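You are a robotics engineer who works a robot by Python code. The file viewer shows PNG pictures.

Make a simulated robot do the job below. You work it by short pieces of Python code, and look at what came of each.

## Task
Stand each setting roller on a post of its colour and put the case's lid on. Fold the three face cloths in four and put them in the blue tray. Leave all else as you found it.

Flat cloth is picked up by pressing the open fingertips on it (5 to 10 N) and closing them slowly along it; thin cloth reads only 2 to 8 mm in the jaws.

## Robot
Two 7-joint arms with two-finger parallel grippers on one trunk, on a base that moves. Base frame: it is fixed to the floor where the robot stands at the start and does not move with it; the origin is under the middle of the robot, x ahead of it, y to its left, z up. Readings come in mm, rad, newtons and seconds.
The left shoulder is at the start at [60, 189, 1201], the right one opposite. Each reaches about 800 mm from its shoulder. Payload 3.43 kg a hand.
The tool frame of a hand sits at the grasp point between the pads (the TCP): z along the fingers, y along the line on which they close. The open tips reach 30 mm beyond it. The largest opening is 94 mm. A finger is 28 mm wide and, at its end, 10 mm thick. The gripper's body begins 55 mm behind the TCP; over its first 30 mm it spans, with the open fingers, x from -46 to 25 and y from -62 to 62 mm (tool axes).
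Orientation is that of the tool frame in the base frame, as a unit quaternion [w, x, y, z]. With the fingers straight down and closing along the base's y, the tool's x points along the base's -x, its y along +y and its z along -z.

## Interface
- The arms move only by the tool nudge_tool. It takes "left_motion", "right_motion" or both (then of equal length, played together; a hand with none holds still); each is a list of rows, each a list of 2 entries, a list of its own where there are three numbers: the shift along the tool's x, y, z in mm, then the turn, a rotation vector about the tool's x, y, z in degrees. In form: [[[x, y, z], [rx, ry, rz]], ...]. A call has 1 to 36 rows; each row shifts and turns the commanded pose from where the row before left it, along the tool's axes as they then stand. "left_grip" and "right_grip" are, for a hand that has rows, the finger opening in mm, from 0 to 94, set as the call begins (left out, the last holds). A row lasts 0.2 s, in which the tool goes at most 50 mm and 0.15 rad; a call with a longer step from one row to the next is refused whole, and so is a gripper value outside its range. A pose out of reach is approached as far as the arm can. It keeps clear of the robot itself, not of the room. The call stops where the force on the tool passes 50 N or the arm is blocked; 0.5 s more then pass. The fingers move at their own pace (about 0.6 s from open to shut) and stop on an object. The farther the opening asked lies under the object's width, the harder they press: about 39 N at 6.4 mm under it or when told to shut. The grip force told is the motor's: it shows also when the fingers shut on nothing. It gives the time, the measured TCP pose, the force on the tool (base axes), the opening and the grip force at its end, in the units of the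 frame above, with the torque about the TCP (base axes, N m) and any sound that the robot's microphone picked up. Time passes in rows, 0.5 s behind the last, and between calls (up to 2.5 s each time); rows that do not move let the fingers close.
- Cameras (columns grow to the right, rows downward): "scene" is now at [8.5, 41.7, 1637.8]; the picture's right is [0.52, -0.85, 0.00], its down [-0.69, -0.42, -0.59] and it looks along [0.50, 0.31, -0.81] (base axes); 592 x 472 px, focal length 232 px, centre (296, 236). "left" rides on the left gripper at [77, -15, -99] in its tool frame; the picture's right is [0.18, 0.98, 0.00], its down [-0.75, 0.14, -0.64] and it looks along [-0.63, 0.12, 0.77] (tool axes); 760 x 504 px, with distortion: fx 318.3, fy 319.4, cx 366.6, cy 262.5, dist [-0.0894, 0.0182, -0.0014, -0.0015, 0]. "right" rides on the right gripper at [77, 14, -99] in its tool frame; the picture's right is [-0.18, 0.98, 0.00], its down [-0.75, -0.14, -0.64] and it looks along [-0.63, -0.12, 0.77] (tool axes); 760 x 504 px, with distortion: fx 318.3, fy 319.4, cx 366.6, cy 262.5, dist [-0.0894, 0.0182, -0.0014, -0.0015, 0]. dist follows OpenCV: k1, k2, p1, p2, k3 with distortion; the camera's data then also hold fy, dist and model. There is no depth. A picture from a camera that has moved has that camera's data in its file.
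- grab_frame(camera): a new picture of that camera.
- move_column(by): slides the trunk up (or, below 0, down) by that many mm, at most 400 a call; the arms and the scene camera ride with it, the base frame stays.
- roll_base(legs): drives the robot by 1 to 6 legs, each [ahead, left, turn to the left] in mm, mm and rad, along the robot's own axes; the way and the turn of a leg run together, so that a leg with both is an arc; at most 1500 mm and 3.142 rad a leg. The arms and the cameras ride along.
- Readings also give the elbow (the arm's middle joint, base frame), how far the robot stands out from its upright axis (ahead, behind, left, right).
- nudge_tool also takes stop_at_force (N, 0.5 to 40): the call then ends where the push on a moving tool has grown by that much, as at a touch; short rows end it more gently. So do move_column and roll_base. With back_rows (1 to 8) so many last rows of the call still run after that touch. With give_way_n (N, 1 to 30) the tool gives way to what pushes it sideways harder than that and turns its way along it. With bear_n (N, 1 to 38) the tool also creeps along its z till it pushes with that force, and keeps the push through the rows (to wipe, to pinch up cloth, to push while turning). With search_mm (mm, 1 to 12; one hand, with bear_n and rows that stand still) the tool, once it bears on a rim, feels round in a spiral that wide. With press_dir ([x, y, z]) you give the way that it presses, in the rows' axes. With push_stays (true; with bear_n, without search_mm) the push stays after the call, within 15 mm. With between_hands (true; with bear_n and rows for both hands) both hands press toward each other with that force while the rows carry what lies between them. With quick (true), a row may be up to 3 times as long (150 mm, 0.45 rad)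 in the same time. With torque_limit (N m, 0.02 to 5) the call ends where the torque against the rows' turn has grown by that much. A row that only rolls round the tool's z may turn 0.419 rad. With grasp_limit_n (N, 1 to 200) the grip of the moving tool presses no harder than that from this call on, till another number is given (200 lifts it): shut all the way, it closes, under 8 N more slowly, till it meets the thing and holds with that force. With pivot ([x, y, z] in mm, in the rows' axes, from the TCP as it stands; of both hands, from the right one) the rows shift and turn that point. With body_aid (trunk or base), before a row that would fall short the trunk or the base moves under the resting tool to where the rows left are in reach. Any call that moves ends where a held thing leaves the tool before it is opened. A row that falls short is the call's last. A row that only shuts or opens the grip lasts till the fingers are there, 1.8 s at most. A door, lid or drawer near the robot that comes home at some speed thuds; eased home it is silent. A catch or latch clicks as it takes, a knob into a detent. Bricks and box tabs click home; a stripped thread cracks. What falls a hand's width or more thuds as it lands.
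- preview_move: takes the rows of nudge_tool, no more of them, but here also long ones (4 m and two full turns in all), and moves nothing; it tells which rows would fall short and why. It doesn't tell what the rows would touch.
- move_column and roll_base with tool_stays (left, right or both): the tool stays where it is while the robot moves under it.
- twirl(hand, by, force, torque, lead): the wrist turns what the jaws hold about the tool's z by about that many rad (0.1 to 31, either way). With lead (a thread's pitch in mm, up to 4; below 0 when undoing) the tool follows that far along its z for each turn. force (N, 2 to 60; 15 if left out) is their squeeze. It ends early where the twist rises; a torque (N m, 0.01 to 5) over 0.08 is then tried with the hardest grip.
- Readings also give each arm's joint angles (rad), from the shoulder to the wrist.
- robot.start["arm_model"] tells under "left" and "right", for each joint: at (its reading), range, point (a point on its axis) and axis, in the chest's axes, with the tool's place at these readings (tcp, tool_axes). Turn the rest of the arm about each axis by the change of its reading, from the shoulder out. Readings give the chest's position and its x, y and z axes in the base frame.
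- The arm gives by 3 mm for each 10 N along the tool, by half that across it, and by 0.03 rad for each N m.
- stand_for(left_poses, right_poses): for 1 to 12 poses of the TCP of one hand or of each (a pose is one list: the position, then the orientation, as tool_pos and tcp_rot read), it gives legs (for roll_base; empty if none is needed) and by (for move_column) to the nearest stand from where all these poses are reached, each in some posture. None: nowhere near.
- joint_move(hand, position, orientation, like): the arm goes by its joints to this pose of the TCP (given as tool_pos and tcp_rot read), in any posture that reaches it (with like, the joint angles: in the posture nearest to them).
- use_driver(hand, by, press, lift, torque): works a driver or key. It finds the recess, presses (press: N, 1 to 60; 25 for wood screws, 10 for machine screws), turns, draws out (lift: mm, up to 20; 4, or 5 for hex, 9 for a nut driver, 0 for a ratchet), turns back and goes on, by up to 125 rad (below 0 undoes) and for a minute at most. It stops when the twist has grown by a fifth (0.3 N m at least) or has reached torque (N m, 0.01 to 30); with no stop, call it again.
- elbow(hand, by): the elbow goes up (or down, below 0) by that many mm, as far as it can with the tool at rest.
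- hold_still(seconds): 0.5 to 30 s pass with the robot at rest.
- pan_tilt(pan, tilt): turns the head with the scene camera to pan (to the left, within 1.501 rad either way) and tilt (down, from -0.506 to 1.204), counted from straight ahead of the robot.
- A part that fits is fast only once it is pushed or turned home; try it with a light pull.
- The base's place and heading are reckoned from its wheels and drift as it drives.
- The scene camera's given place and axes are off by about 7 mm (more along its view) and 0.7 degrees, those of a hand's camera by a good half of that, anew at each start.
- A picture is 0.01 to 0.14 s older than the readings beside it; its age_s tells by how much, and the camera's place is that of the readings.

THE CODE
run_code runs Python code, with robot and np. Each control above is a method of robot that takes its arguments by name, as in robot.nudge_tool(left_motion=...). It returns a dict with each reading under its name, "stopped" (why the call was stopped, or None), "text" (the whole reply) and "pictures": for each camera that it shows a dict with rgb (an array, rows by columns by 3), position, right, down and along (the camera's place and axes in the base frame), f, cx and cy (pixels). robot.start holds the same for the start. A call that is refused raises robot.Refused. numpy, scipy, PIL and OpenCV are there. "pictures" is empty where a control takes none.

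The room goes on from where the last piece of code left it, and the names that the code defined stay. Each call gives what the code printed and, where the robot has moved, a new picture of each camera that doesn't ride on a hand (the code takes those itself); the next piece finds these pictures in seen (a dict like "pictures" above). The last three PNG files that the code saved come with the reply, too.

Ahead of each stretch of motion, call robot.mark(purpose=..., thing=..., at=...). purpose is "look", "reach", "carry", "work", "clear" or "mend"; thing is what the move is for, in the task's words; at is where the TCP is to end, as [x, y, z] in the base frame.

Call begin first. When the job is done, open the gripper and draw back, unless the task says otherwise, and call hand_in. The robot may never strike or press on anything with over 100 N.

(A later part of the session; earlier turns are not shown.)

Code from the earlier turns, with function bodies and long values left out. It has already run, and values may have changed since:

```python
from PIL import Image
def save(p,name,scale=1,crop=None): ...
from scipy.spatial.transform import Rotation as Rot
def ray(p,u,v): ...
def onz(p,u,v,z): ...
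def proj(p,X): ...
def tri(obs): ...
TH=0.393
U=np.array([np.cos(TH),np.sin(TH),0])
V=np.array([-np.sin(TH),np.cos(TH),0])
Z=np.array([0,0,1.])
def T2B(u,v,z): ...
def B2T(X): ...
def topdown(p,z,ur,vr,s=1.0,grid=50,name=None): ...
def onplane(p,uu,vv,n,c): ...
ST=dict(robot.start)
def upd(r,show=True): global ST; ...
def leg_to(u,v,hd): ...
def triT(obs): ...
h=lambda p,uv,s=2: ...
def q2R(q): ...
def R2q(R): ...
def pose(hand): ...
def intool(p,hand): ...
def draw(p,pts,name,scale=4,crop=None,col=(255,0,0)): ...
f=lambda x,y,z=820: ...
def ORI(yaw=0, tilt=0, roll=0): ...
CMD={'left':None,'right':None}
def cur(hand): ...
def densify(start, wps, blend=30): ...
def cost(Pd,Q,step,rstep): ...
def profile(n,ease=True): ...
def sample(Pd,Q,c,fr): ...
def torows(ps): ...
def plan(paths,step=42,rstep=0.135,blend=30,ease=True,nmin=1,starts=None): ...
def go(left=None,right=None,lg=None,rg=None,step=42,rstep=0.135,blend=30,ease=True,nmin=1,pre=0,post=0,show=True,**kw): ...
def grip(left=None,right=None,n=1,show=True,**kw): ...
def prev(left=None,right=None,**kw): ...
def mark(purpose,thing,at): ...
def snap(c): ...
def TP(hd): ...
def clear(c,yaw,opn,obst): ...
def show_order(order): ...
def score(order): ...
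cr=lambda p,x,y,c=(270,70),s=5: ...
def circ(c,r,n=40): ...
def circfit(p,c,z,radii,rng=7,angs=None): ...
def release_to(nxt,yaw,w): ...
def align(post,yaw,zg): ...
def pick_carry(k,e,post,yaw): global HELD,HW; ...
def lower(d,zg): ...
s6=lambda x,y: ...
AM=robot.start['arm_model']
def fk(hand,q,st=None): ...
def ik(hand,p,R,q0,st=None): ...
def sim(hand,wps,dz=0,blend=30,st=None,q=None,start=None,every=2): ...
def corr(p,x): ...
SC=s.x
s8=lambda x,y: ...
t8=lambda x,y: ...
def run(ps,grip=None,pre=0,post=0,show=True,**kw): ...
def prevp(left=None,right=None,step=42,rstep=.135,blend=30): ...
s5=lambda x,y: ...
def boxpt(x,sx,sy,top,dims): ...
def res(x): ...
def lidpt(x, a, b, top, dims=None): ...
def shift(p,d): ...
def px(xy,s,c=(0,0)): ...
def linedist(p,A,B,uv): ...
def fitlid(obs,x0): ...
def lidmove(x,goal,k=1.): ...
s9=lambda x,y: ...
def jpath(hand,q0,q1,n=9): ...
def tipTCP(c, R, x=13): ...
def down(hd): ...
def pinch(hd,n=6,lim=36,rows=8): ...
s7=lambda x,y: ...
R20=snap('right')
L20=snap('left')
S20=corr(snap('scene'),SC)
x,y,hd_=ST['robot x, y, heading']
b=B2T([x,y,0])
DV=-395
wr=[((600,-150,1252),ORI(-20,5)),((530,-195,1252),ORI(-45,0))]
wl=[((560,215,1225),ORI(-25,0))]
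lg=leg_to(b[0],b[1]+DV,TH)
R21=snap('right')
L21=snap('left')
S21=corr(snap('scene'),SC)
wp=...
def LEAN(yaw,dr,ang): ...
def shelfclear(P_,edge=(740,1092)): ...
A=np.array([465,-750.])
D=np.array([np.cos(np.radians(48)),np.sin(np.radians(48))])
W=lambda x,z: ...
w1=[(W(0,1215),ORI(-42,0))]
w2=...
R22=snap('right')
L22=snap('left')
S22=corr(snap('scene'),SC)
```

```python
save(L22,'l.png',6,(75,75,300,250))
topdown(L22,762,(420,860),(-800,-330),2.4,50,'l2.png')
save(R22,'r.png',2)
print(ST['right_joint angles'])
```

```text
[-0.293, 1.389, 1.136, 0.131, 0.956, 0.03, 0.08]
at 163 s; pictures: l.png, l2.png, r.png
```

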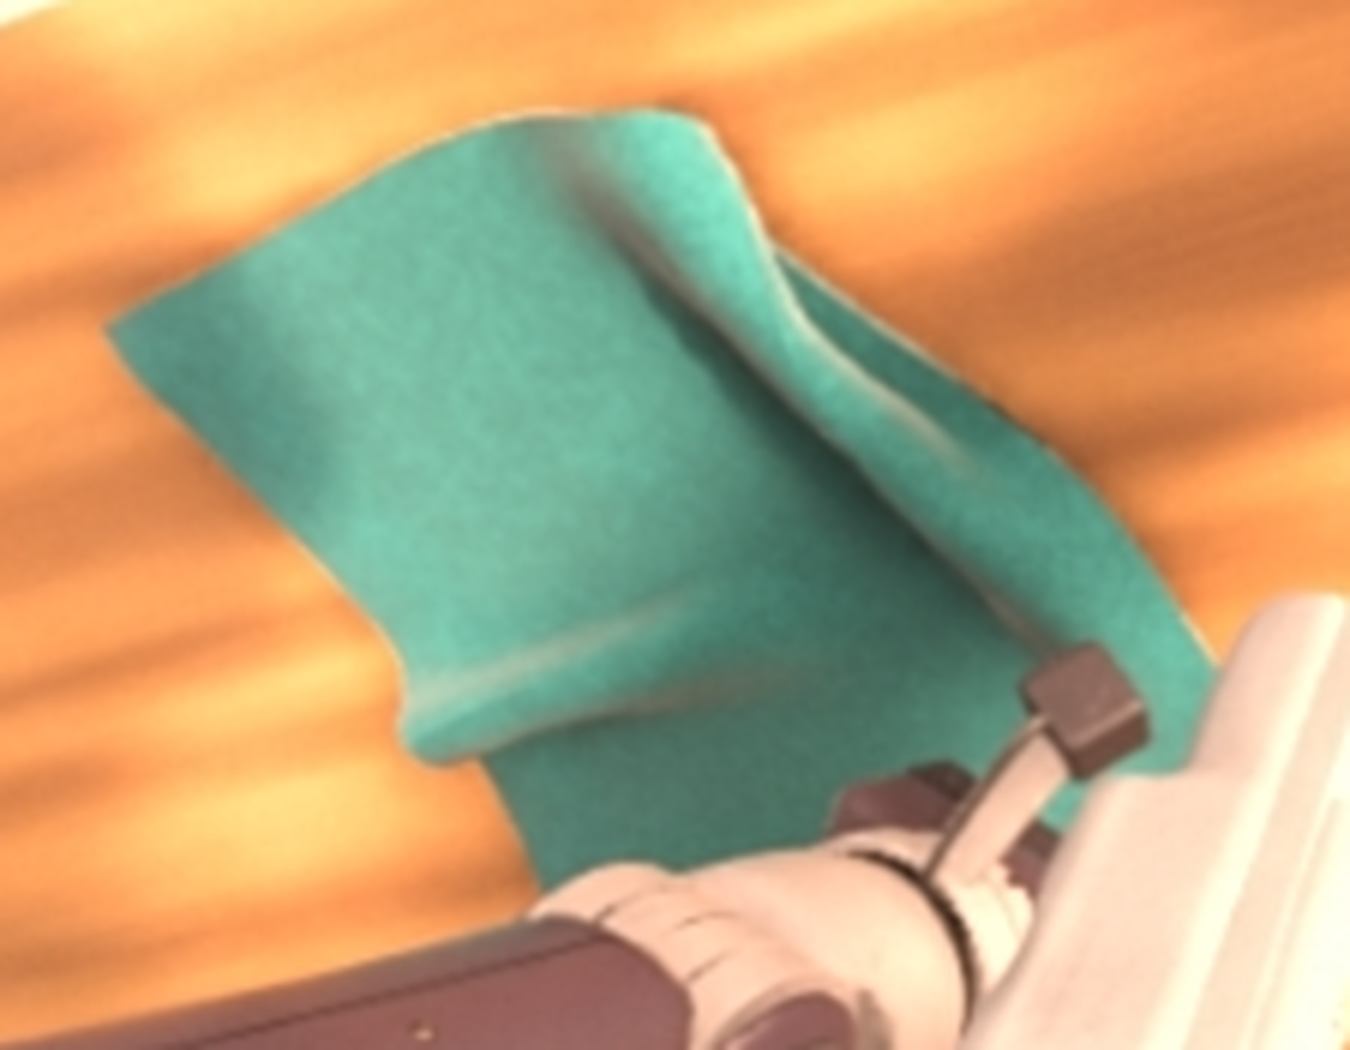

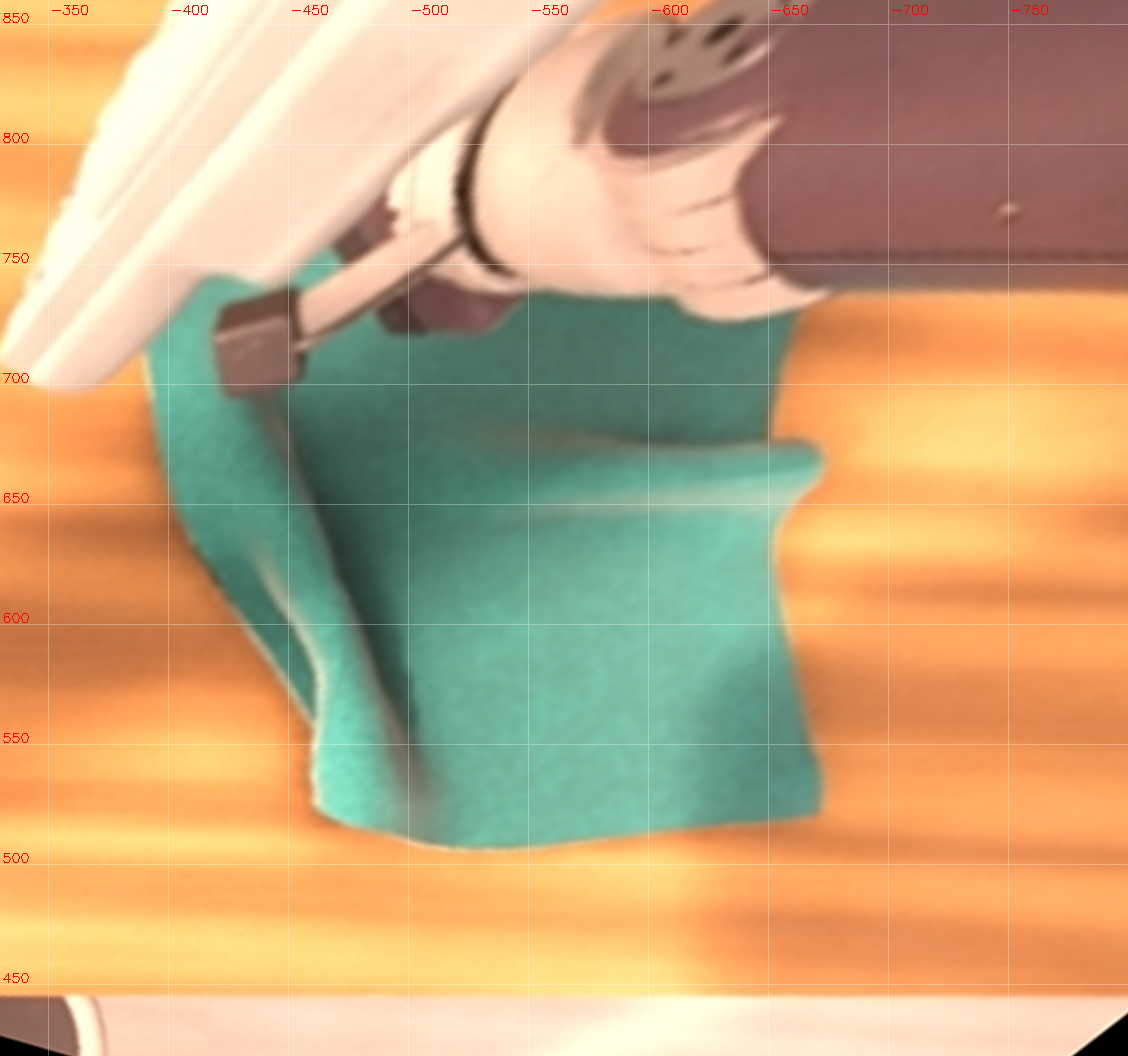

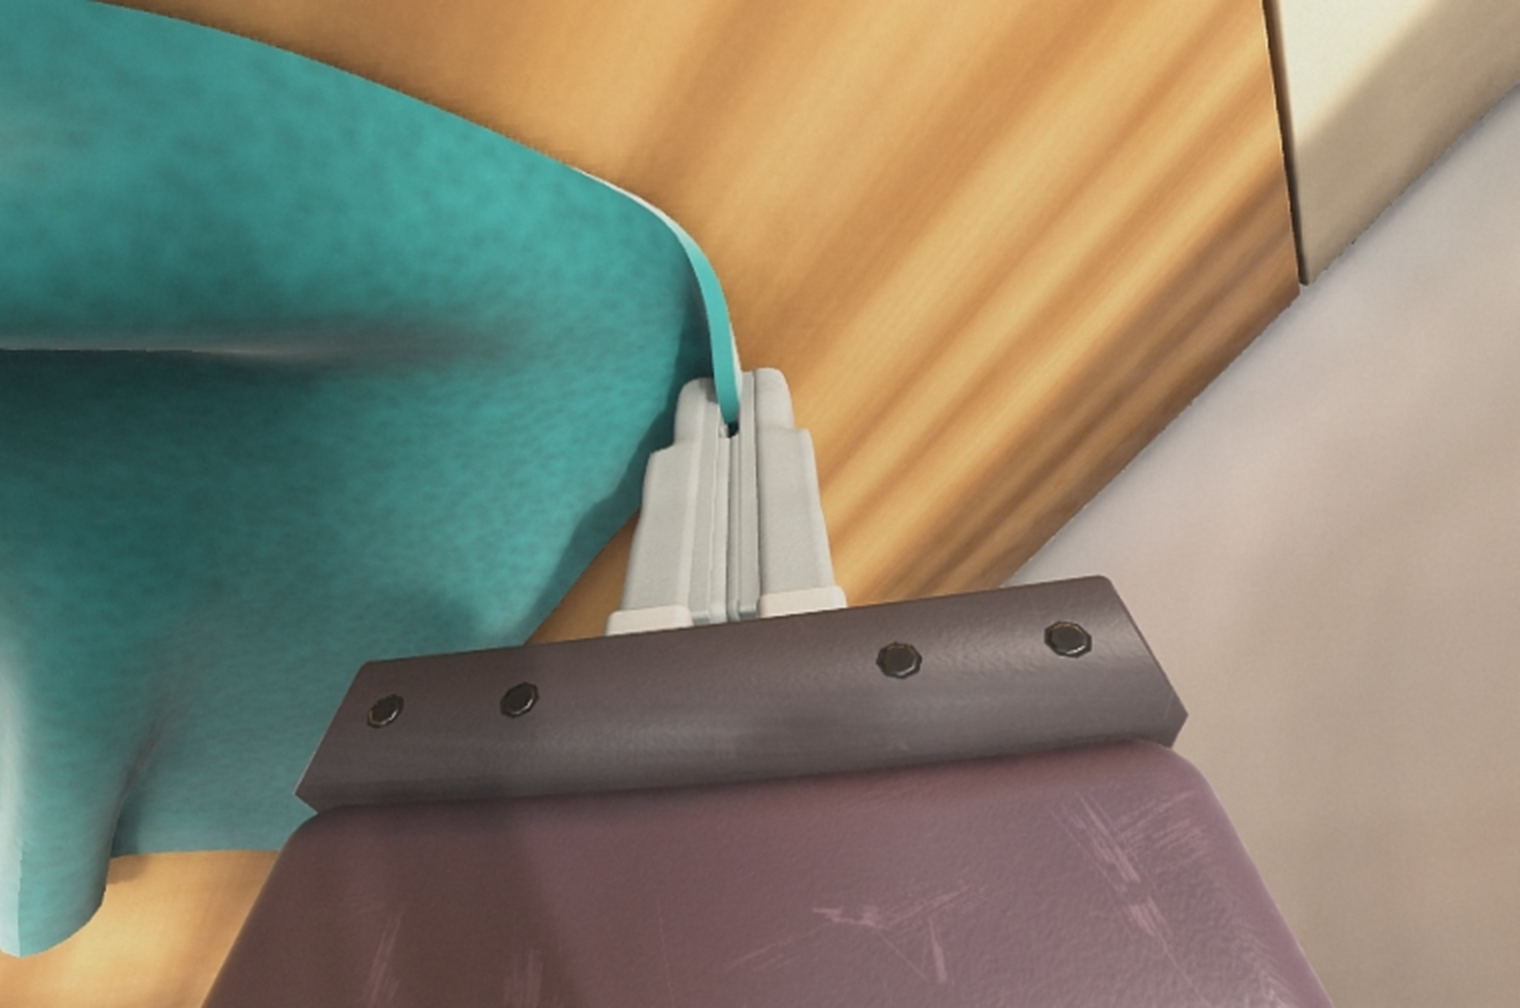

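```python
mark('clear','teal face cloth',(735,-440,850))
grip(right=50,show=False)
wr=[((742,-432,850),LEAN(-38,20,22)),((640,-560,900),LEAN(20,0,6)),((540,-655,845),ORI(90))]
wl=[((550,-270,1100),ORI(-50)),((520,-390,930),ORI(-90))]
assert prevp(left=wl,right=wr)
mark('reach','teal face cloth',(540,-655,792))
go(left=wl,right=wr,lg=50,blend=25)
print(ST['left_joint angles'],ST['right_joint angles'])
R23=snap('right');L23=snap('left');S23=corr(snap('scene'),SC)
save(R23,'r.png',1.5);save(L23,'l.png',1.5)
```

```text
19 rows: every row is in reach
t 168.5 stop=None
 left T[ 519.4 -391.   930. ] F[ 0.3  0.5 -0.1] w50.0 g0.1
 right T[ 540.5 -657.3  842.8] F[-0.2  0.1 -0.1] w49.9 g0.1
 | left joints allow a turn about the tool's z of: [5.061, -6.283] | right joints allow a turn about the tool's z of: [6.283, -3.84]
[-0.777, 0.843, 0.723, 1.653, 0.051, -0.077, -0.85] [0.382, 0.784, 1.501, 0.85, 0.25, 0.007, -2.204]
at 168 s; pictures: scene, r.png, l.png
```

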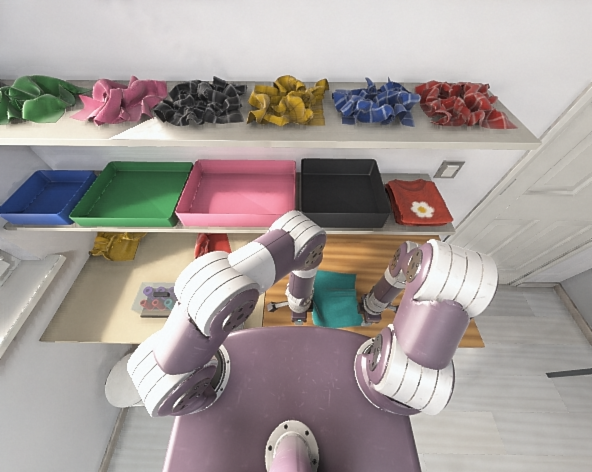

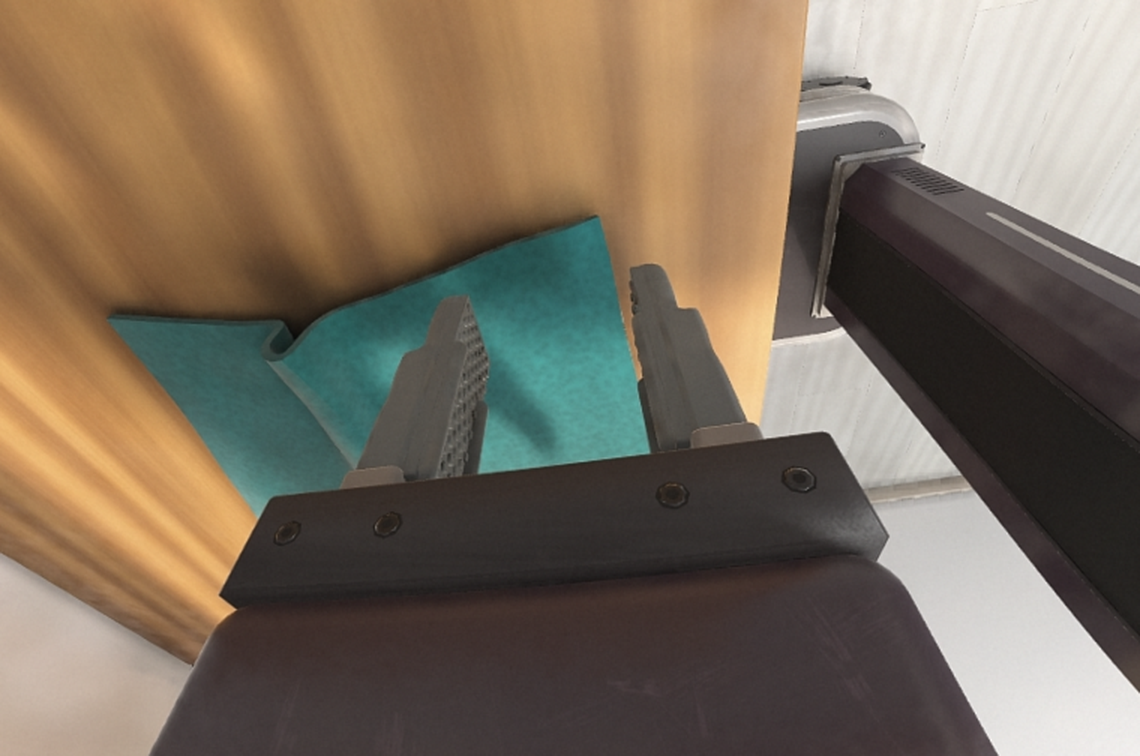

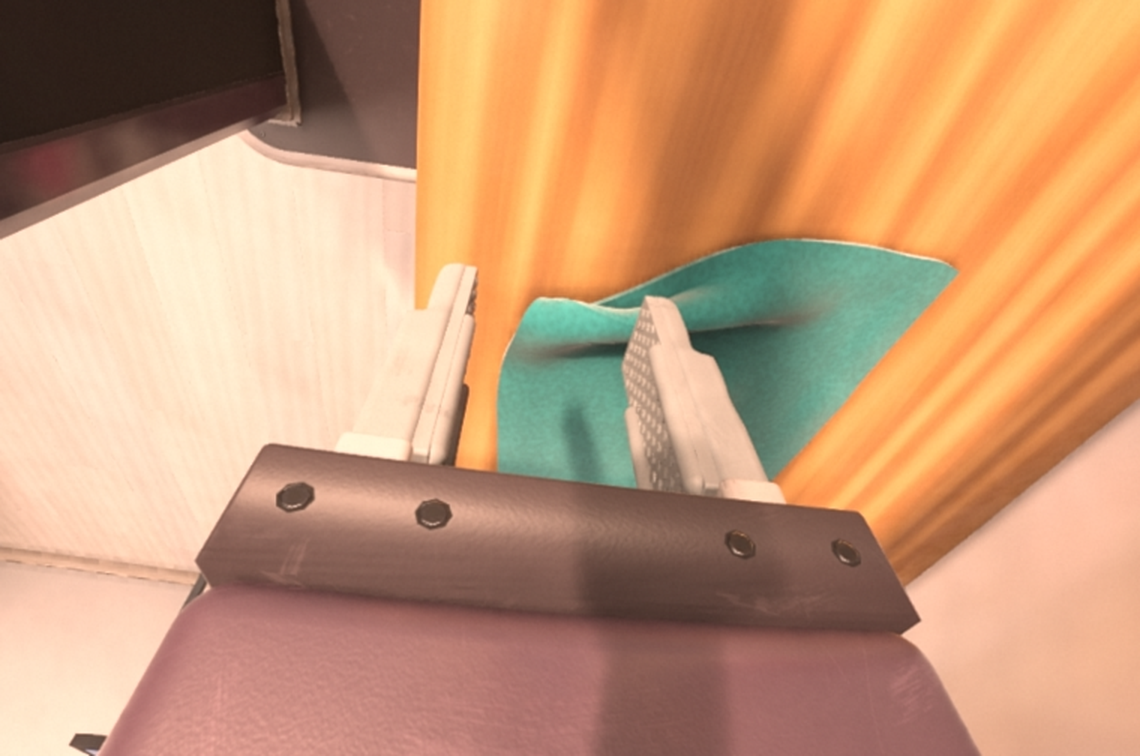

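```python
mark('reach','teal face cloth',(540,-655,792))
upd(robot.move_column(by=-140,tool_stays='both'));CMD['left']=CMD['right']=None
print(ST['left_joint angles'],ST['right_joint angles'])
R24=snap('right');L24=snap('left');S24=corr(snap('scene'),SC)
print('corner tri',triT([h(R23,(598,216),1.5),(L22,75+105/6,75+328/6)]))
for z in(756,760,764): print(B2T(onz(*h(R23,(598,216),1.5),z)),B2T(onz(*h(R23,(645,450),1.5),z+4)),B2T(onz(*h(R23,(107,317),1.5),z)))
print('FL',B2T(onz(*h(L23,(958,270),1.5),764)))
topdown(R24,762,(440,840),(-760,-500),3,50,'r.png');save(S24,'s.png',5,(230,200,470,360))
```

```text
t 170.7 stop=None
 left T[ 519.1 -391.1  931.6] F[0.1 0.3 0.2] w50.0 g0.1
 right T[ 540.3 -657.7  844.4] F[ 0.   0.2 -0.2] w49.9 g0.1
 | right hand out of reach, approached as far as the arm can: row 1
[-0.777, 0.808, 0.754, 1.644, 0.051, -0.065, -0.848] [0.384, 0.754, 1.511, 0.866, 0.234, 0.009, -2.187]
corner tri (array([ 520.4, -669.2,  763.4]), [1.2, 1.2])
[ 518.9 -666.6  756. ] [ 508.8 -533.7  760. ] [ 754.2 -666.2  756. ]
[ 519.1 -668.   760. ] [ 509.2 -538.1  764. ] [ 749.3 -667.7  760. ]
[ 519.2 -669.5  764. ] [ 509.6 -542.5  768. ] [ 744.4 -669.2  764. ]
FL [ 781.9 -386.1  764. ]
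at 171 s; pictures: scene, r.png, s.png
```

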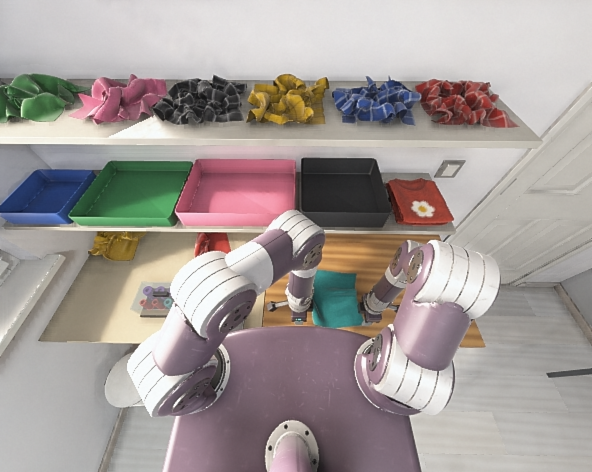

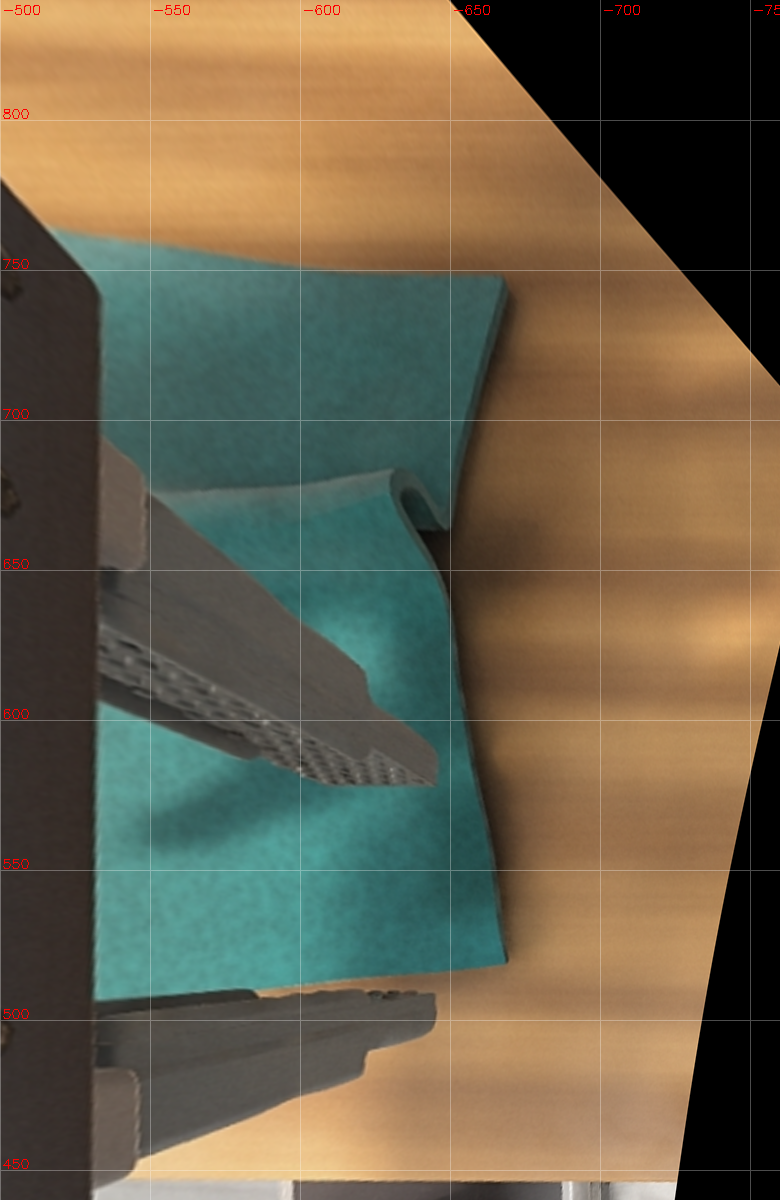

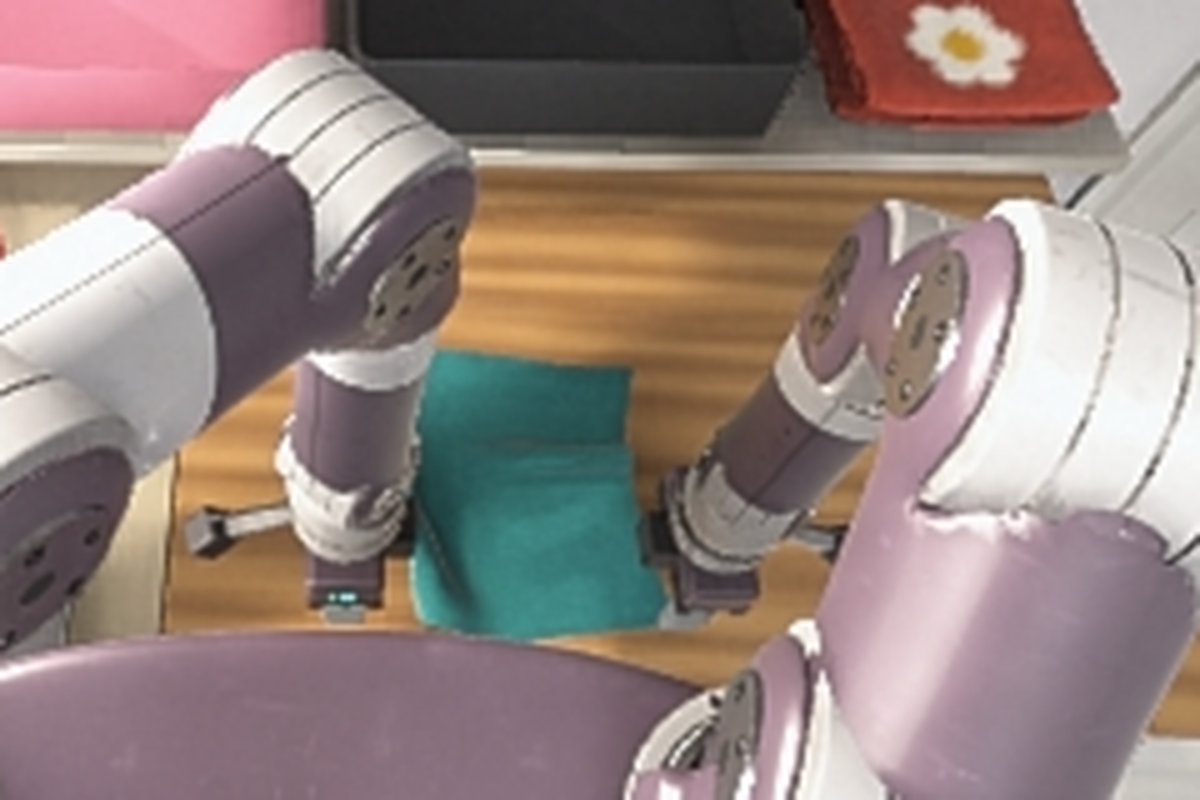

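```python
def heading(hd,c):
    C=np.array(ST['chest axes']).T;sh=B2T(np.array(ST['chest position'])+C@np.array(AM[hd]['point'][1]))
    return np.degrees(np.arctan2(c[1]-sh[1],c[0]-sh[0]))
c=np.array([538,-652.5,762.]);hdg=heading('right',c);print(hdg)
Rg=LEAN(94,hdg,6.5);g=tipTCP(c,Rg,0);print(g)
wp=[(g+[0,0,14],Rg)]
assert prevp(right=wp+[(g-[0,0,8],Rg)])
mark('reach','teal face cloth',g)
go(right=wp,step=22)
r=go(right=[(g-[0,0,10],Rg)],step=4,stop_at_force=4,ease=False)
print(ST['right_joint angles'])
R25=snap('right');save(R25,'r.png',3,(200,60,540,330))
pinch('right')
R26=snap('right');save(R26,'r2.png',3,(200,60,540,330))
```

```text
-20.479375101637583
[ 534.8 -651.3  791.8]
2 rows: every row is in reach
t 172.1 stop=None
 left T[ 519.2 -391.4  931.7] F[0.4 0.3 0.1] w50.0 g0.0
 right T[ 534.6 -649.9  806.1] F[-0.6  0.   0.4] w49.9 g0.0
 | right joints allow a turn about the tool's z of: [5.061, -0.873]
t 173.6 stop=stopped in row 5 (right hand): the force on the tool changed by as much as was asked; the commanded pose now lies on the row's line, as far along as the tool got
 left T[ 519.2 -391.3  931.7] F[-0.1  0.3  0. ] w50.0 g0.1
 right T[ 534.7 -649.   794.7] F[-0.5 -0.1  0.6] w49.9 g0.0
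 | right joints allow a turn about the tool's z of: [5.061, -0.873] | stopped in row 5 (right hand): the force on the tool changed by as much as was asked; the commanded pose now lies on the row's line, as far along as the tool got
[0.356, 0.965, 1.532, 0.709, 0.017, -0.176, -2.014]
t 176.2 stop=None
 left T[ 519.  -391.2  931.7] F[ 0.2  0.1 -0.1] w50.0 g0.1
 right T[ 534.7 -649.4  794. ] F[-0.5 -0.7  5.6] w4.2 g39.4
 | right joints allow a turn about the tool's z of: [5.061, -0.873]
at 176 s; pictures: scene, r.png, r2.png
```

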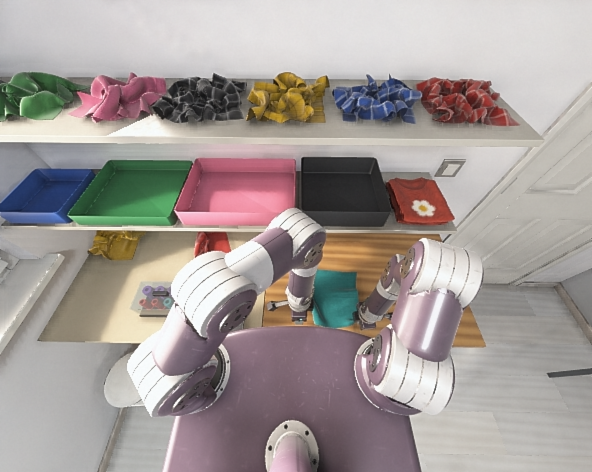

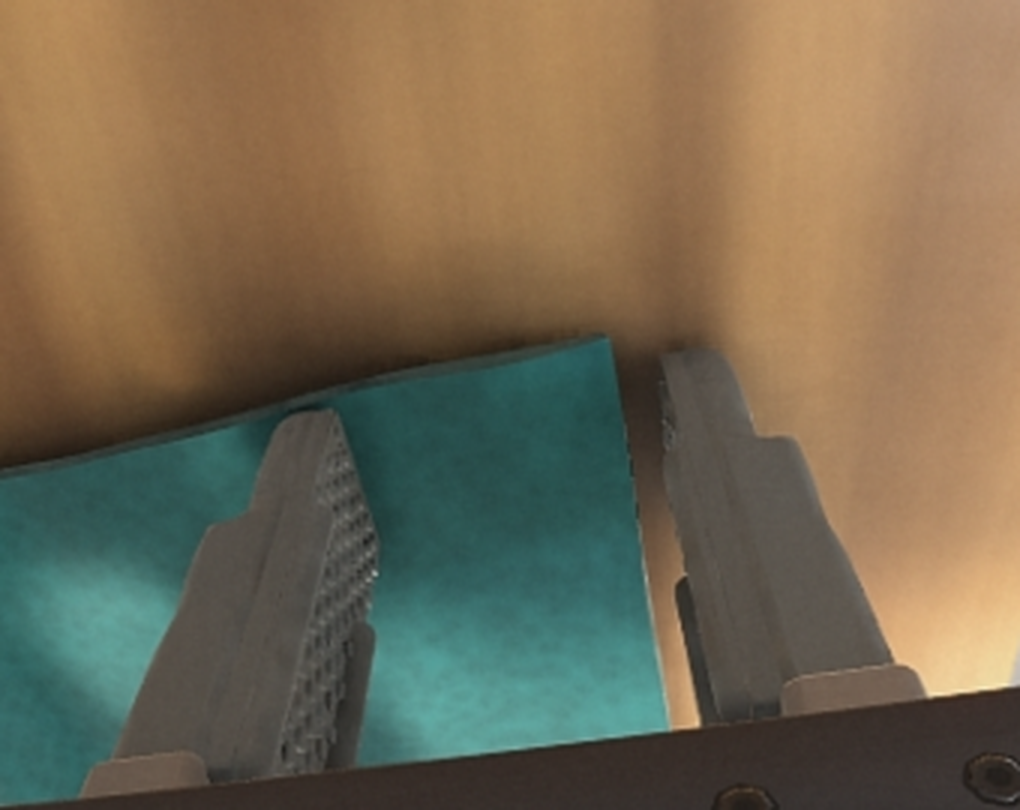

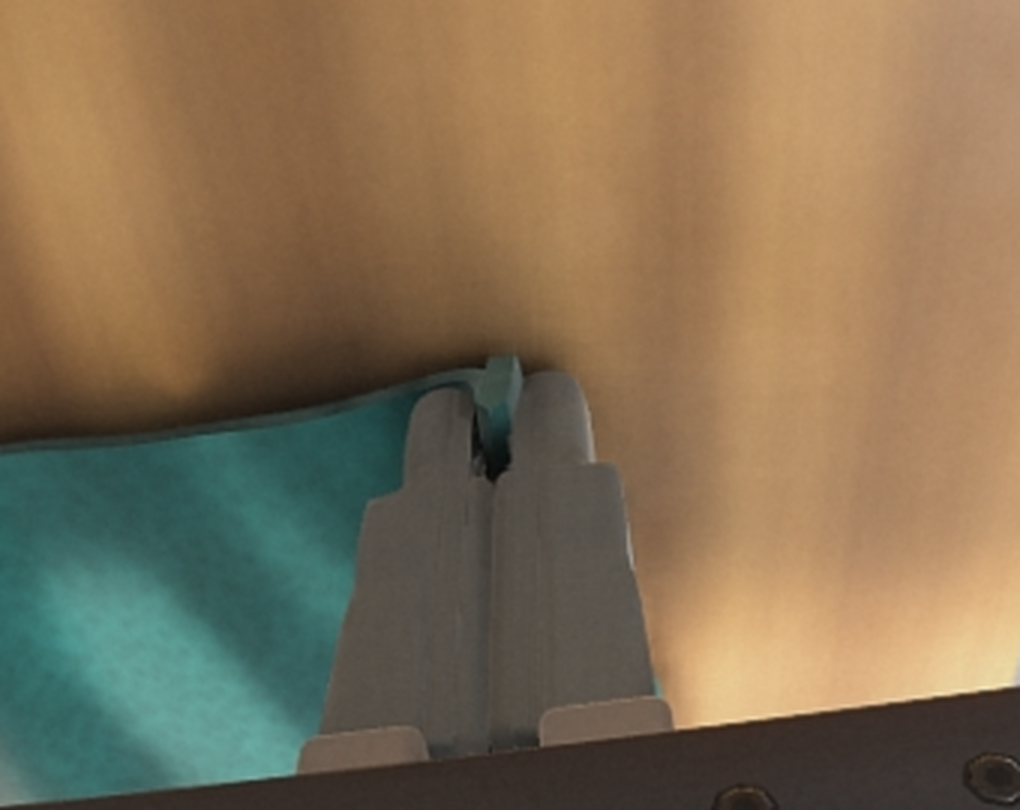

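```python
wp=[((533,-665,812),LEAN(94,-24,4)),((515,-775,818),ORI(90))]
assert prevp(right=wp,step=20)
mark('work','teal face cloth',wp[-1][0])
go(right=wp,step=20,blend=10)
print(ST['right_joint angles'])
L27=snap('left');S27=corr(snap('scene'),SC)
save(L27,'l.png',1.5);save(S27,'s.png',5,(230,200,470,360))
```

```text
8 rows: every row is in reach
t 178.2 stop=None
 left T[ 519.1 -391.2  931.8] F[0.3 0.1 0.1] w50.0 g0.1
 right T[ 514.9 -774.7  816.6] F[-0.1  0.2 -0.2] w4.2 g39.1
 | right joints allow a turn about the tool's z of: [6.283, -3.491]
[0.799, 1.065, 1.094, 0.97, -0.202, 0.005, -2.169]
at 178 s; pictures: scene, l.png, s.png
```

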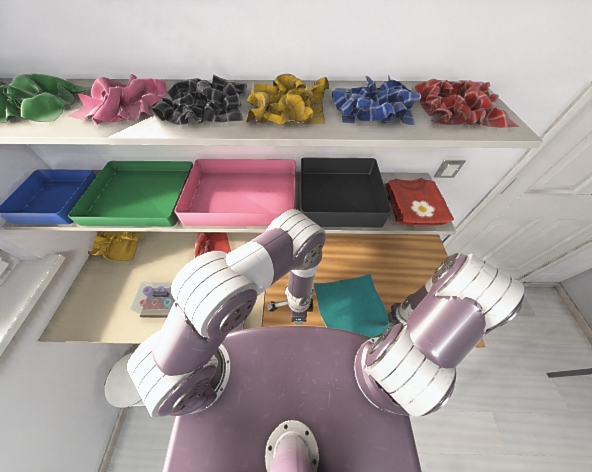

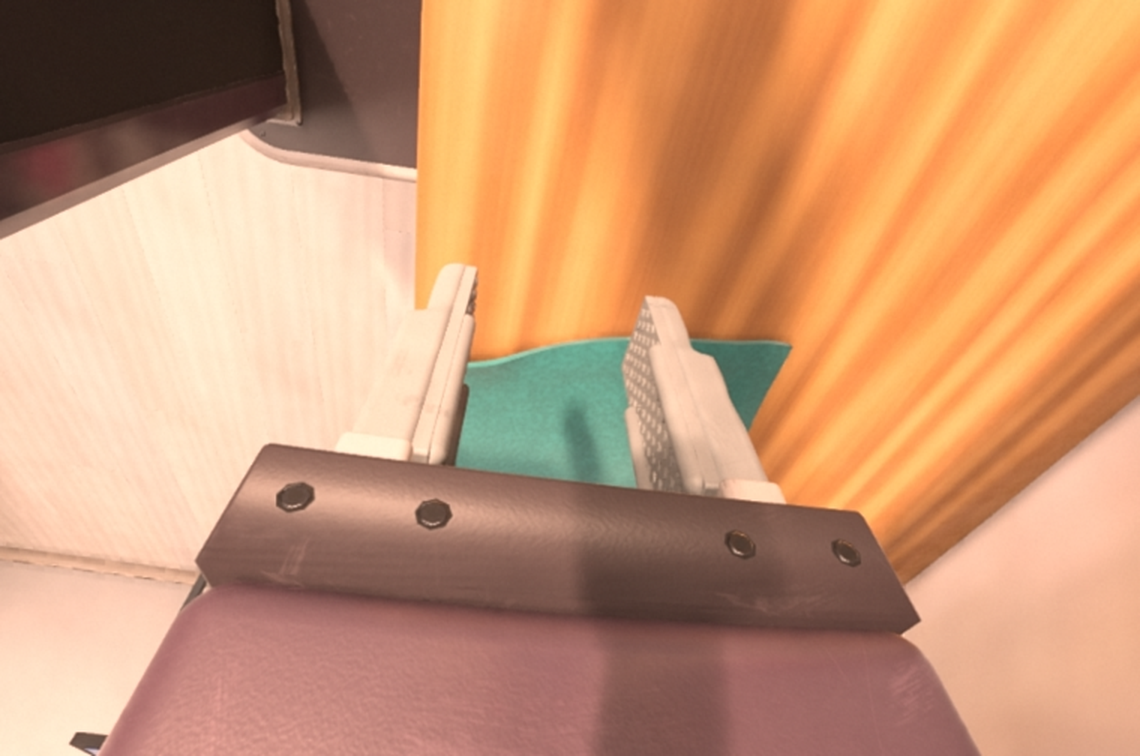

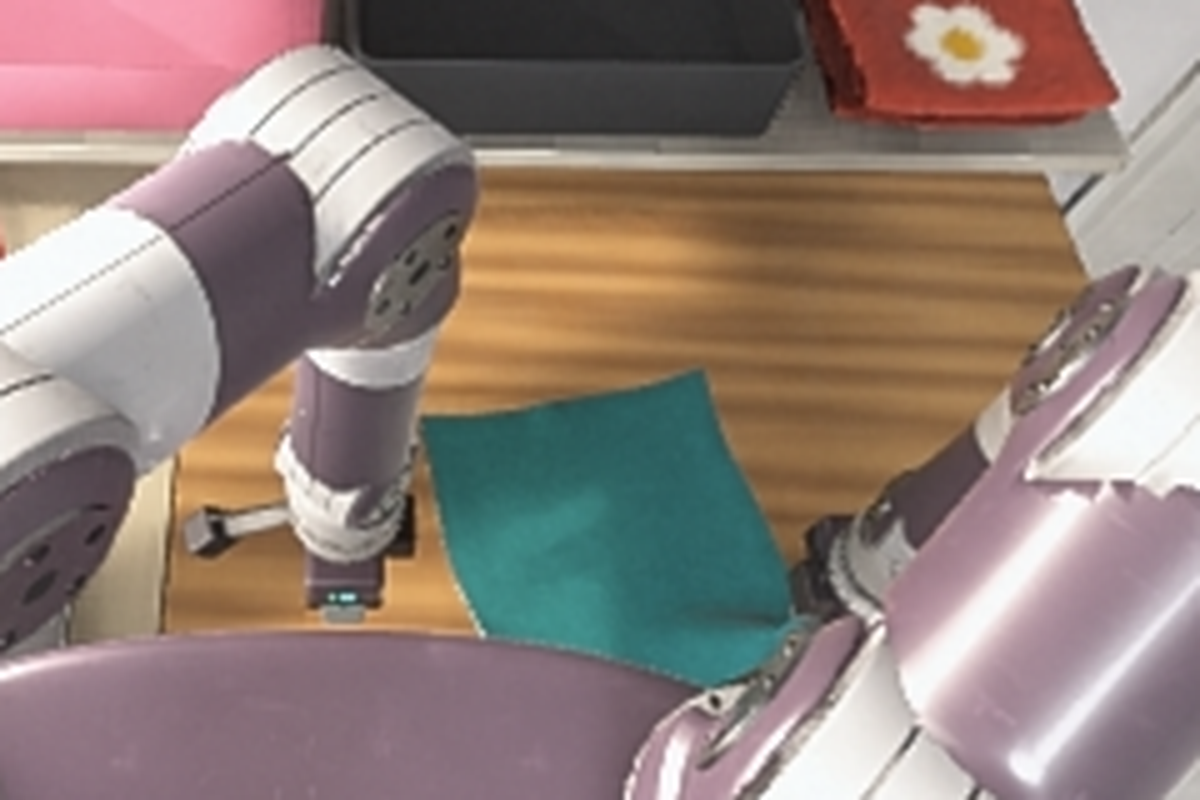

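```python
R27=snap('right');save(R27,'r.png',1.5)
a=topdown(L27,763,(360,800),(-830,-400),2,50);b=topdown(S27,763,(360,800),(-830,-400),2,50)
Image.fromarray(np.hstack([a,b])).save('m.png')
prev(left=[((470,-470,880),ORI(-80)),((440,-530,850),None),((440,-530,790),None)])
```

```text
left hand would fall short: row 2, 3 (row 2: the arm would meet the robot's body; short by 37.0 mm and 0.0 rad; the last pose is in reach with the trunk moved by -500.0 mm; with body_aid the robot looks for a place from which the rows are in reach)
at 178 s; pictures: scene, r.png, m.png
```

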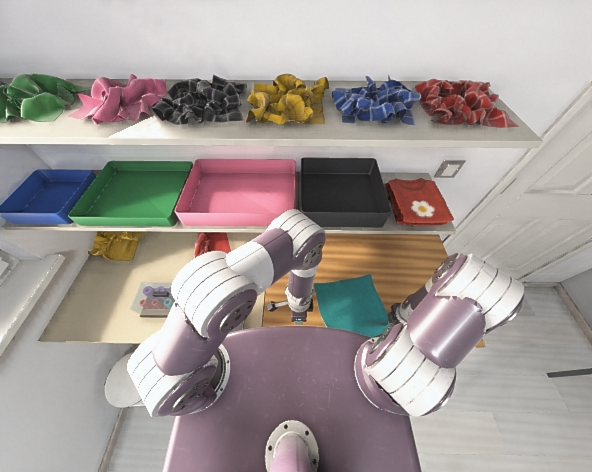

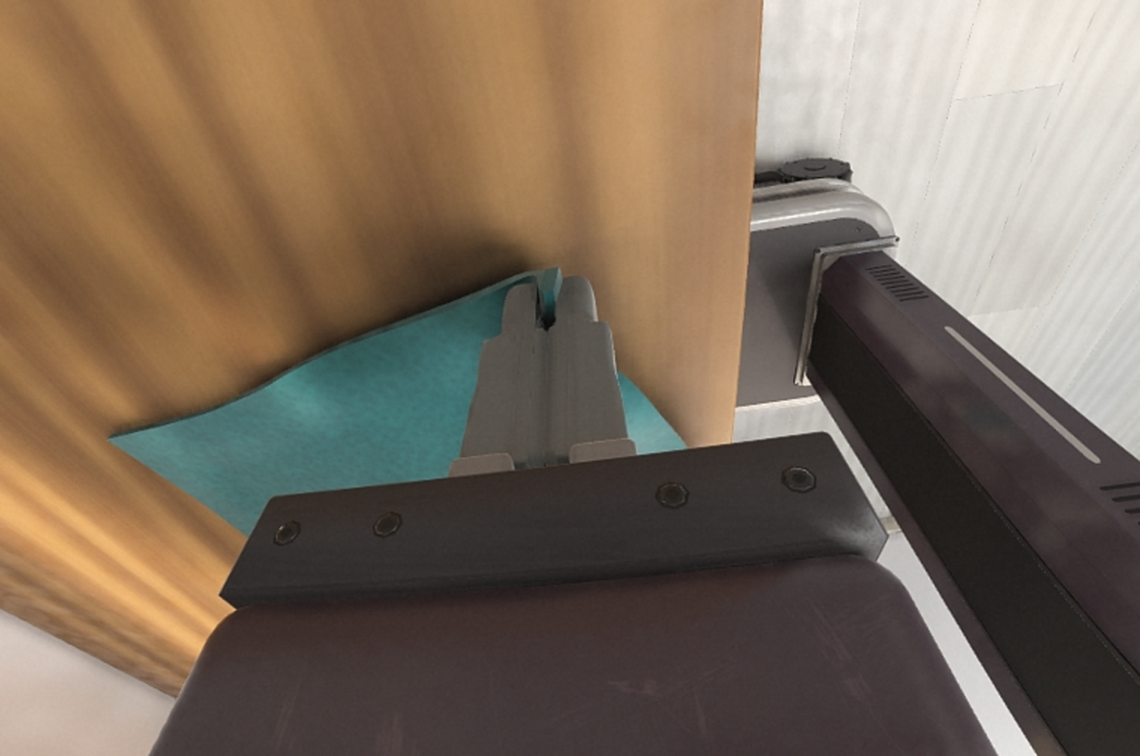

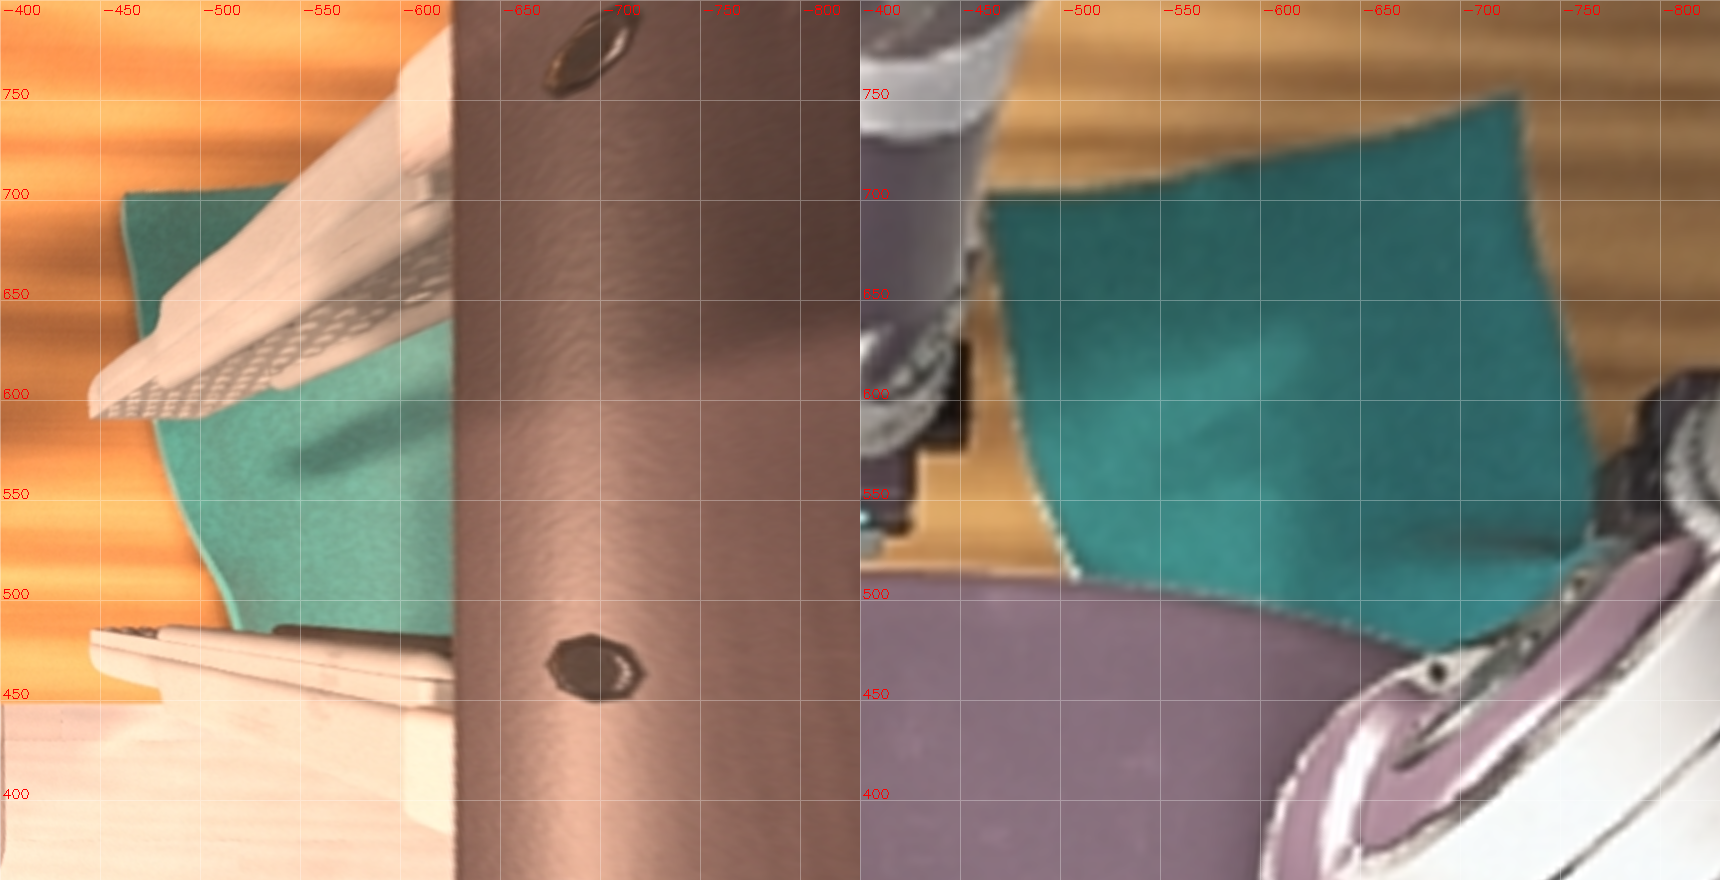

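```python
mark('reach','teal face cloth',(440,-470,931))
r=upd(robot.roll_base(legs=[[-80,-80,0]],tool_stays='right'));CMD['left']=CMD['right']=None
print(B2T(ST['chest position']),ST['left_joint angles'],ST['right_joint angles'])
L28=snap('left');S28=corr(snap('scene'),SC)
save(L28,'l.png',1.5);save(S28,'s.png',5,(210,200,450,360))
```

```text
t 181.1 stop=None
 left T[ 439.3 -470.4  931.8] F[0.3 0.  0. ] w50.0 g0.1
 right T[ 514.7 -774.1  816.6] F[ 0.   0.1 -0.2] w4.2 g39.1
[ 171.6 -457.6 1330.9] [-0.777, 0.81, 0.738, 1.662, 0.056, -0.068, -0.853] [0.428, 1.119, 0.976, 1.005, -0.045, 0.037, -1.948]
at 181 s; pictures: scene, l.png, s.png
```

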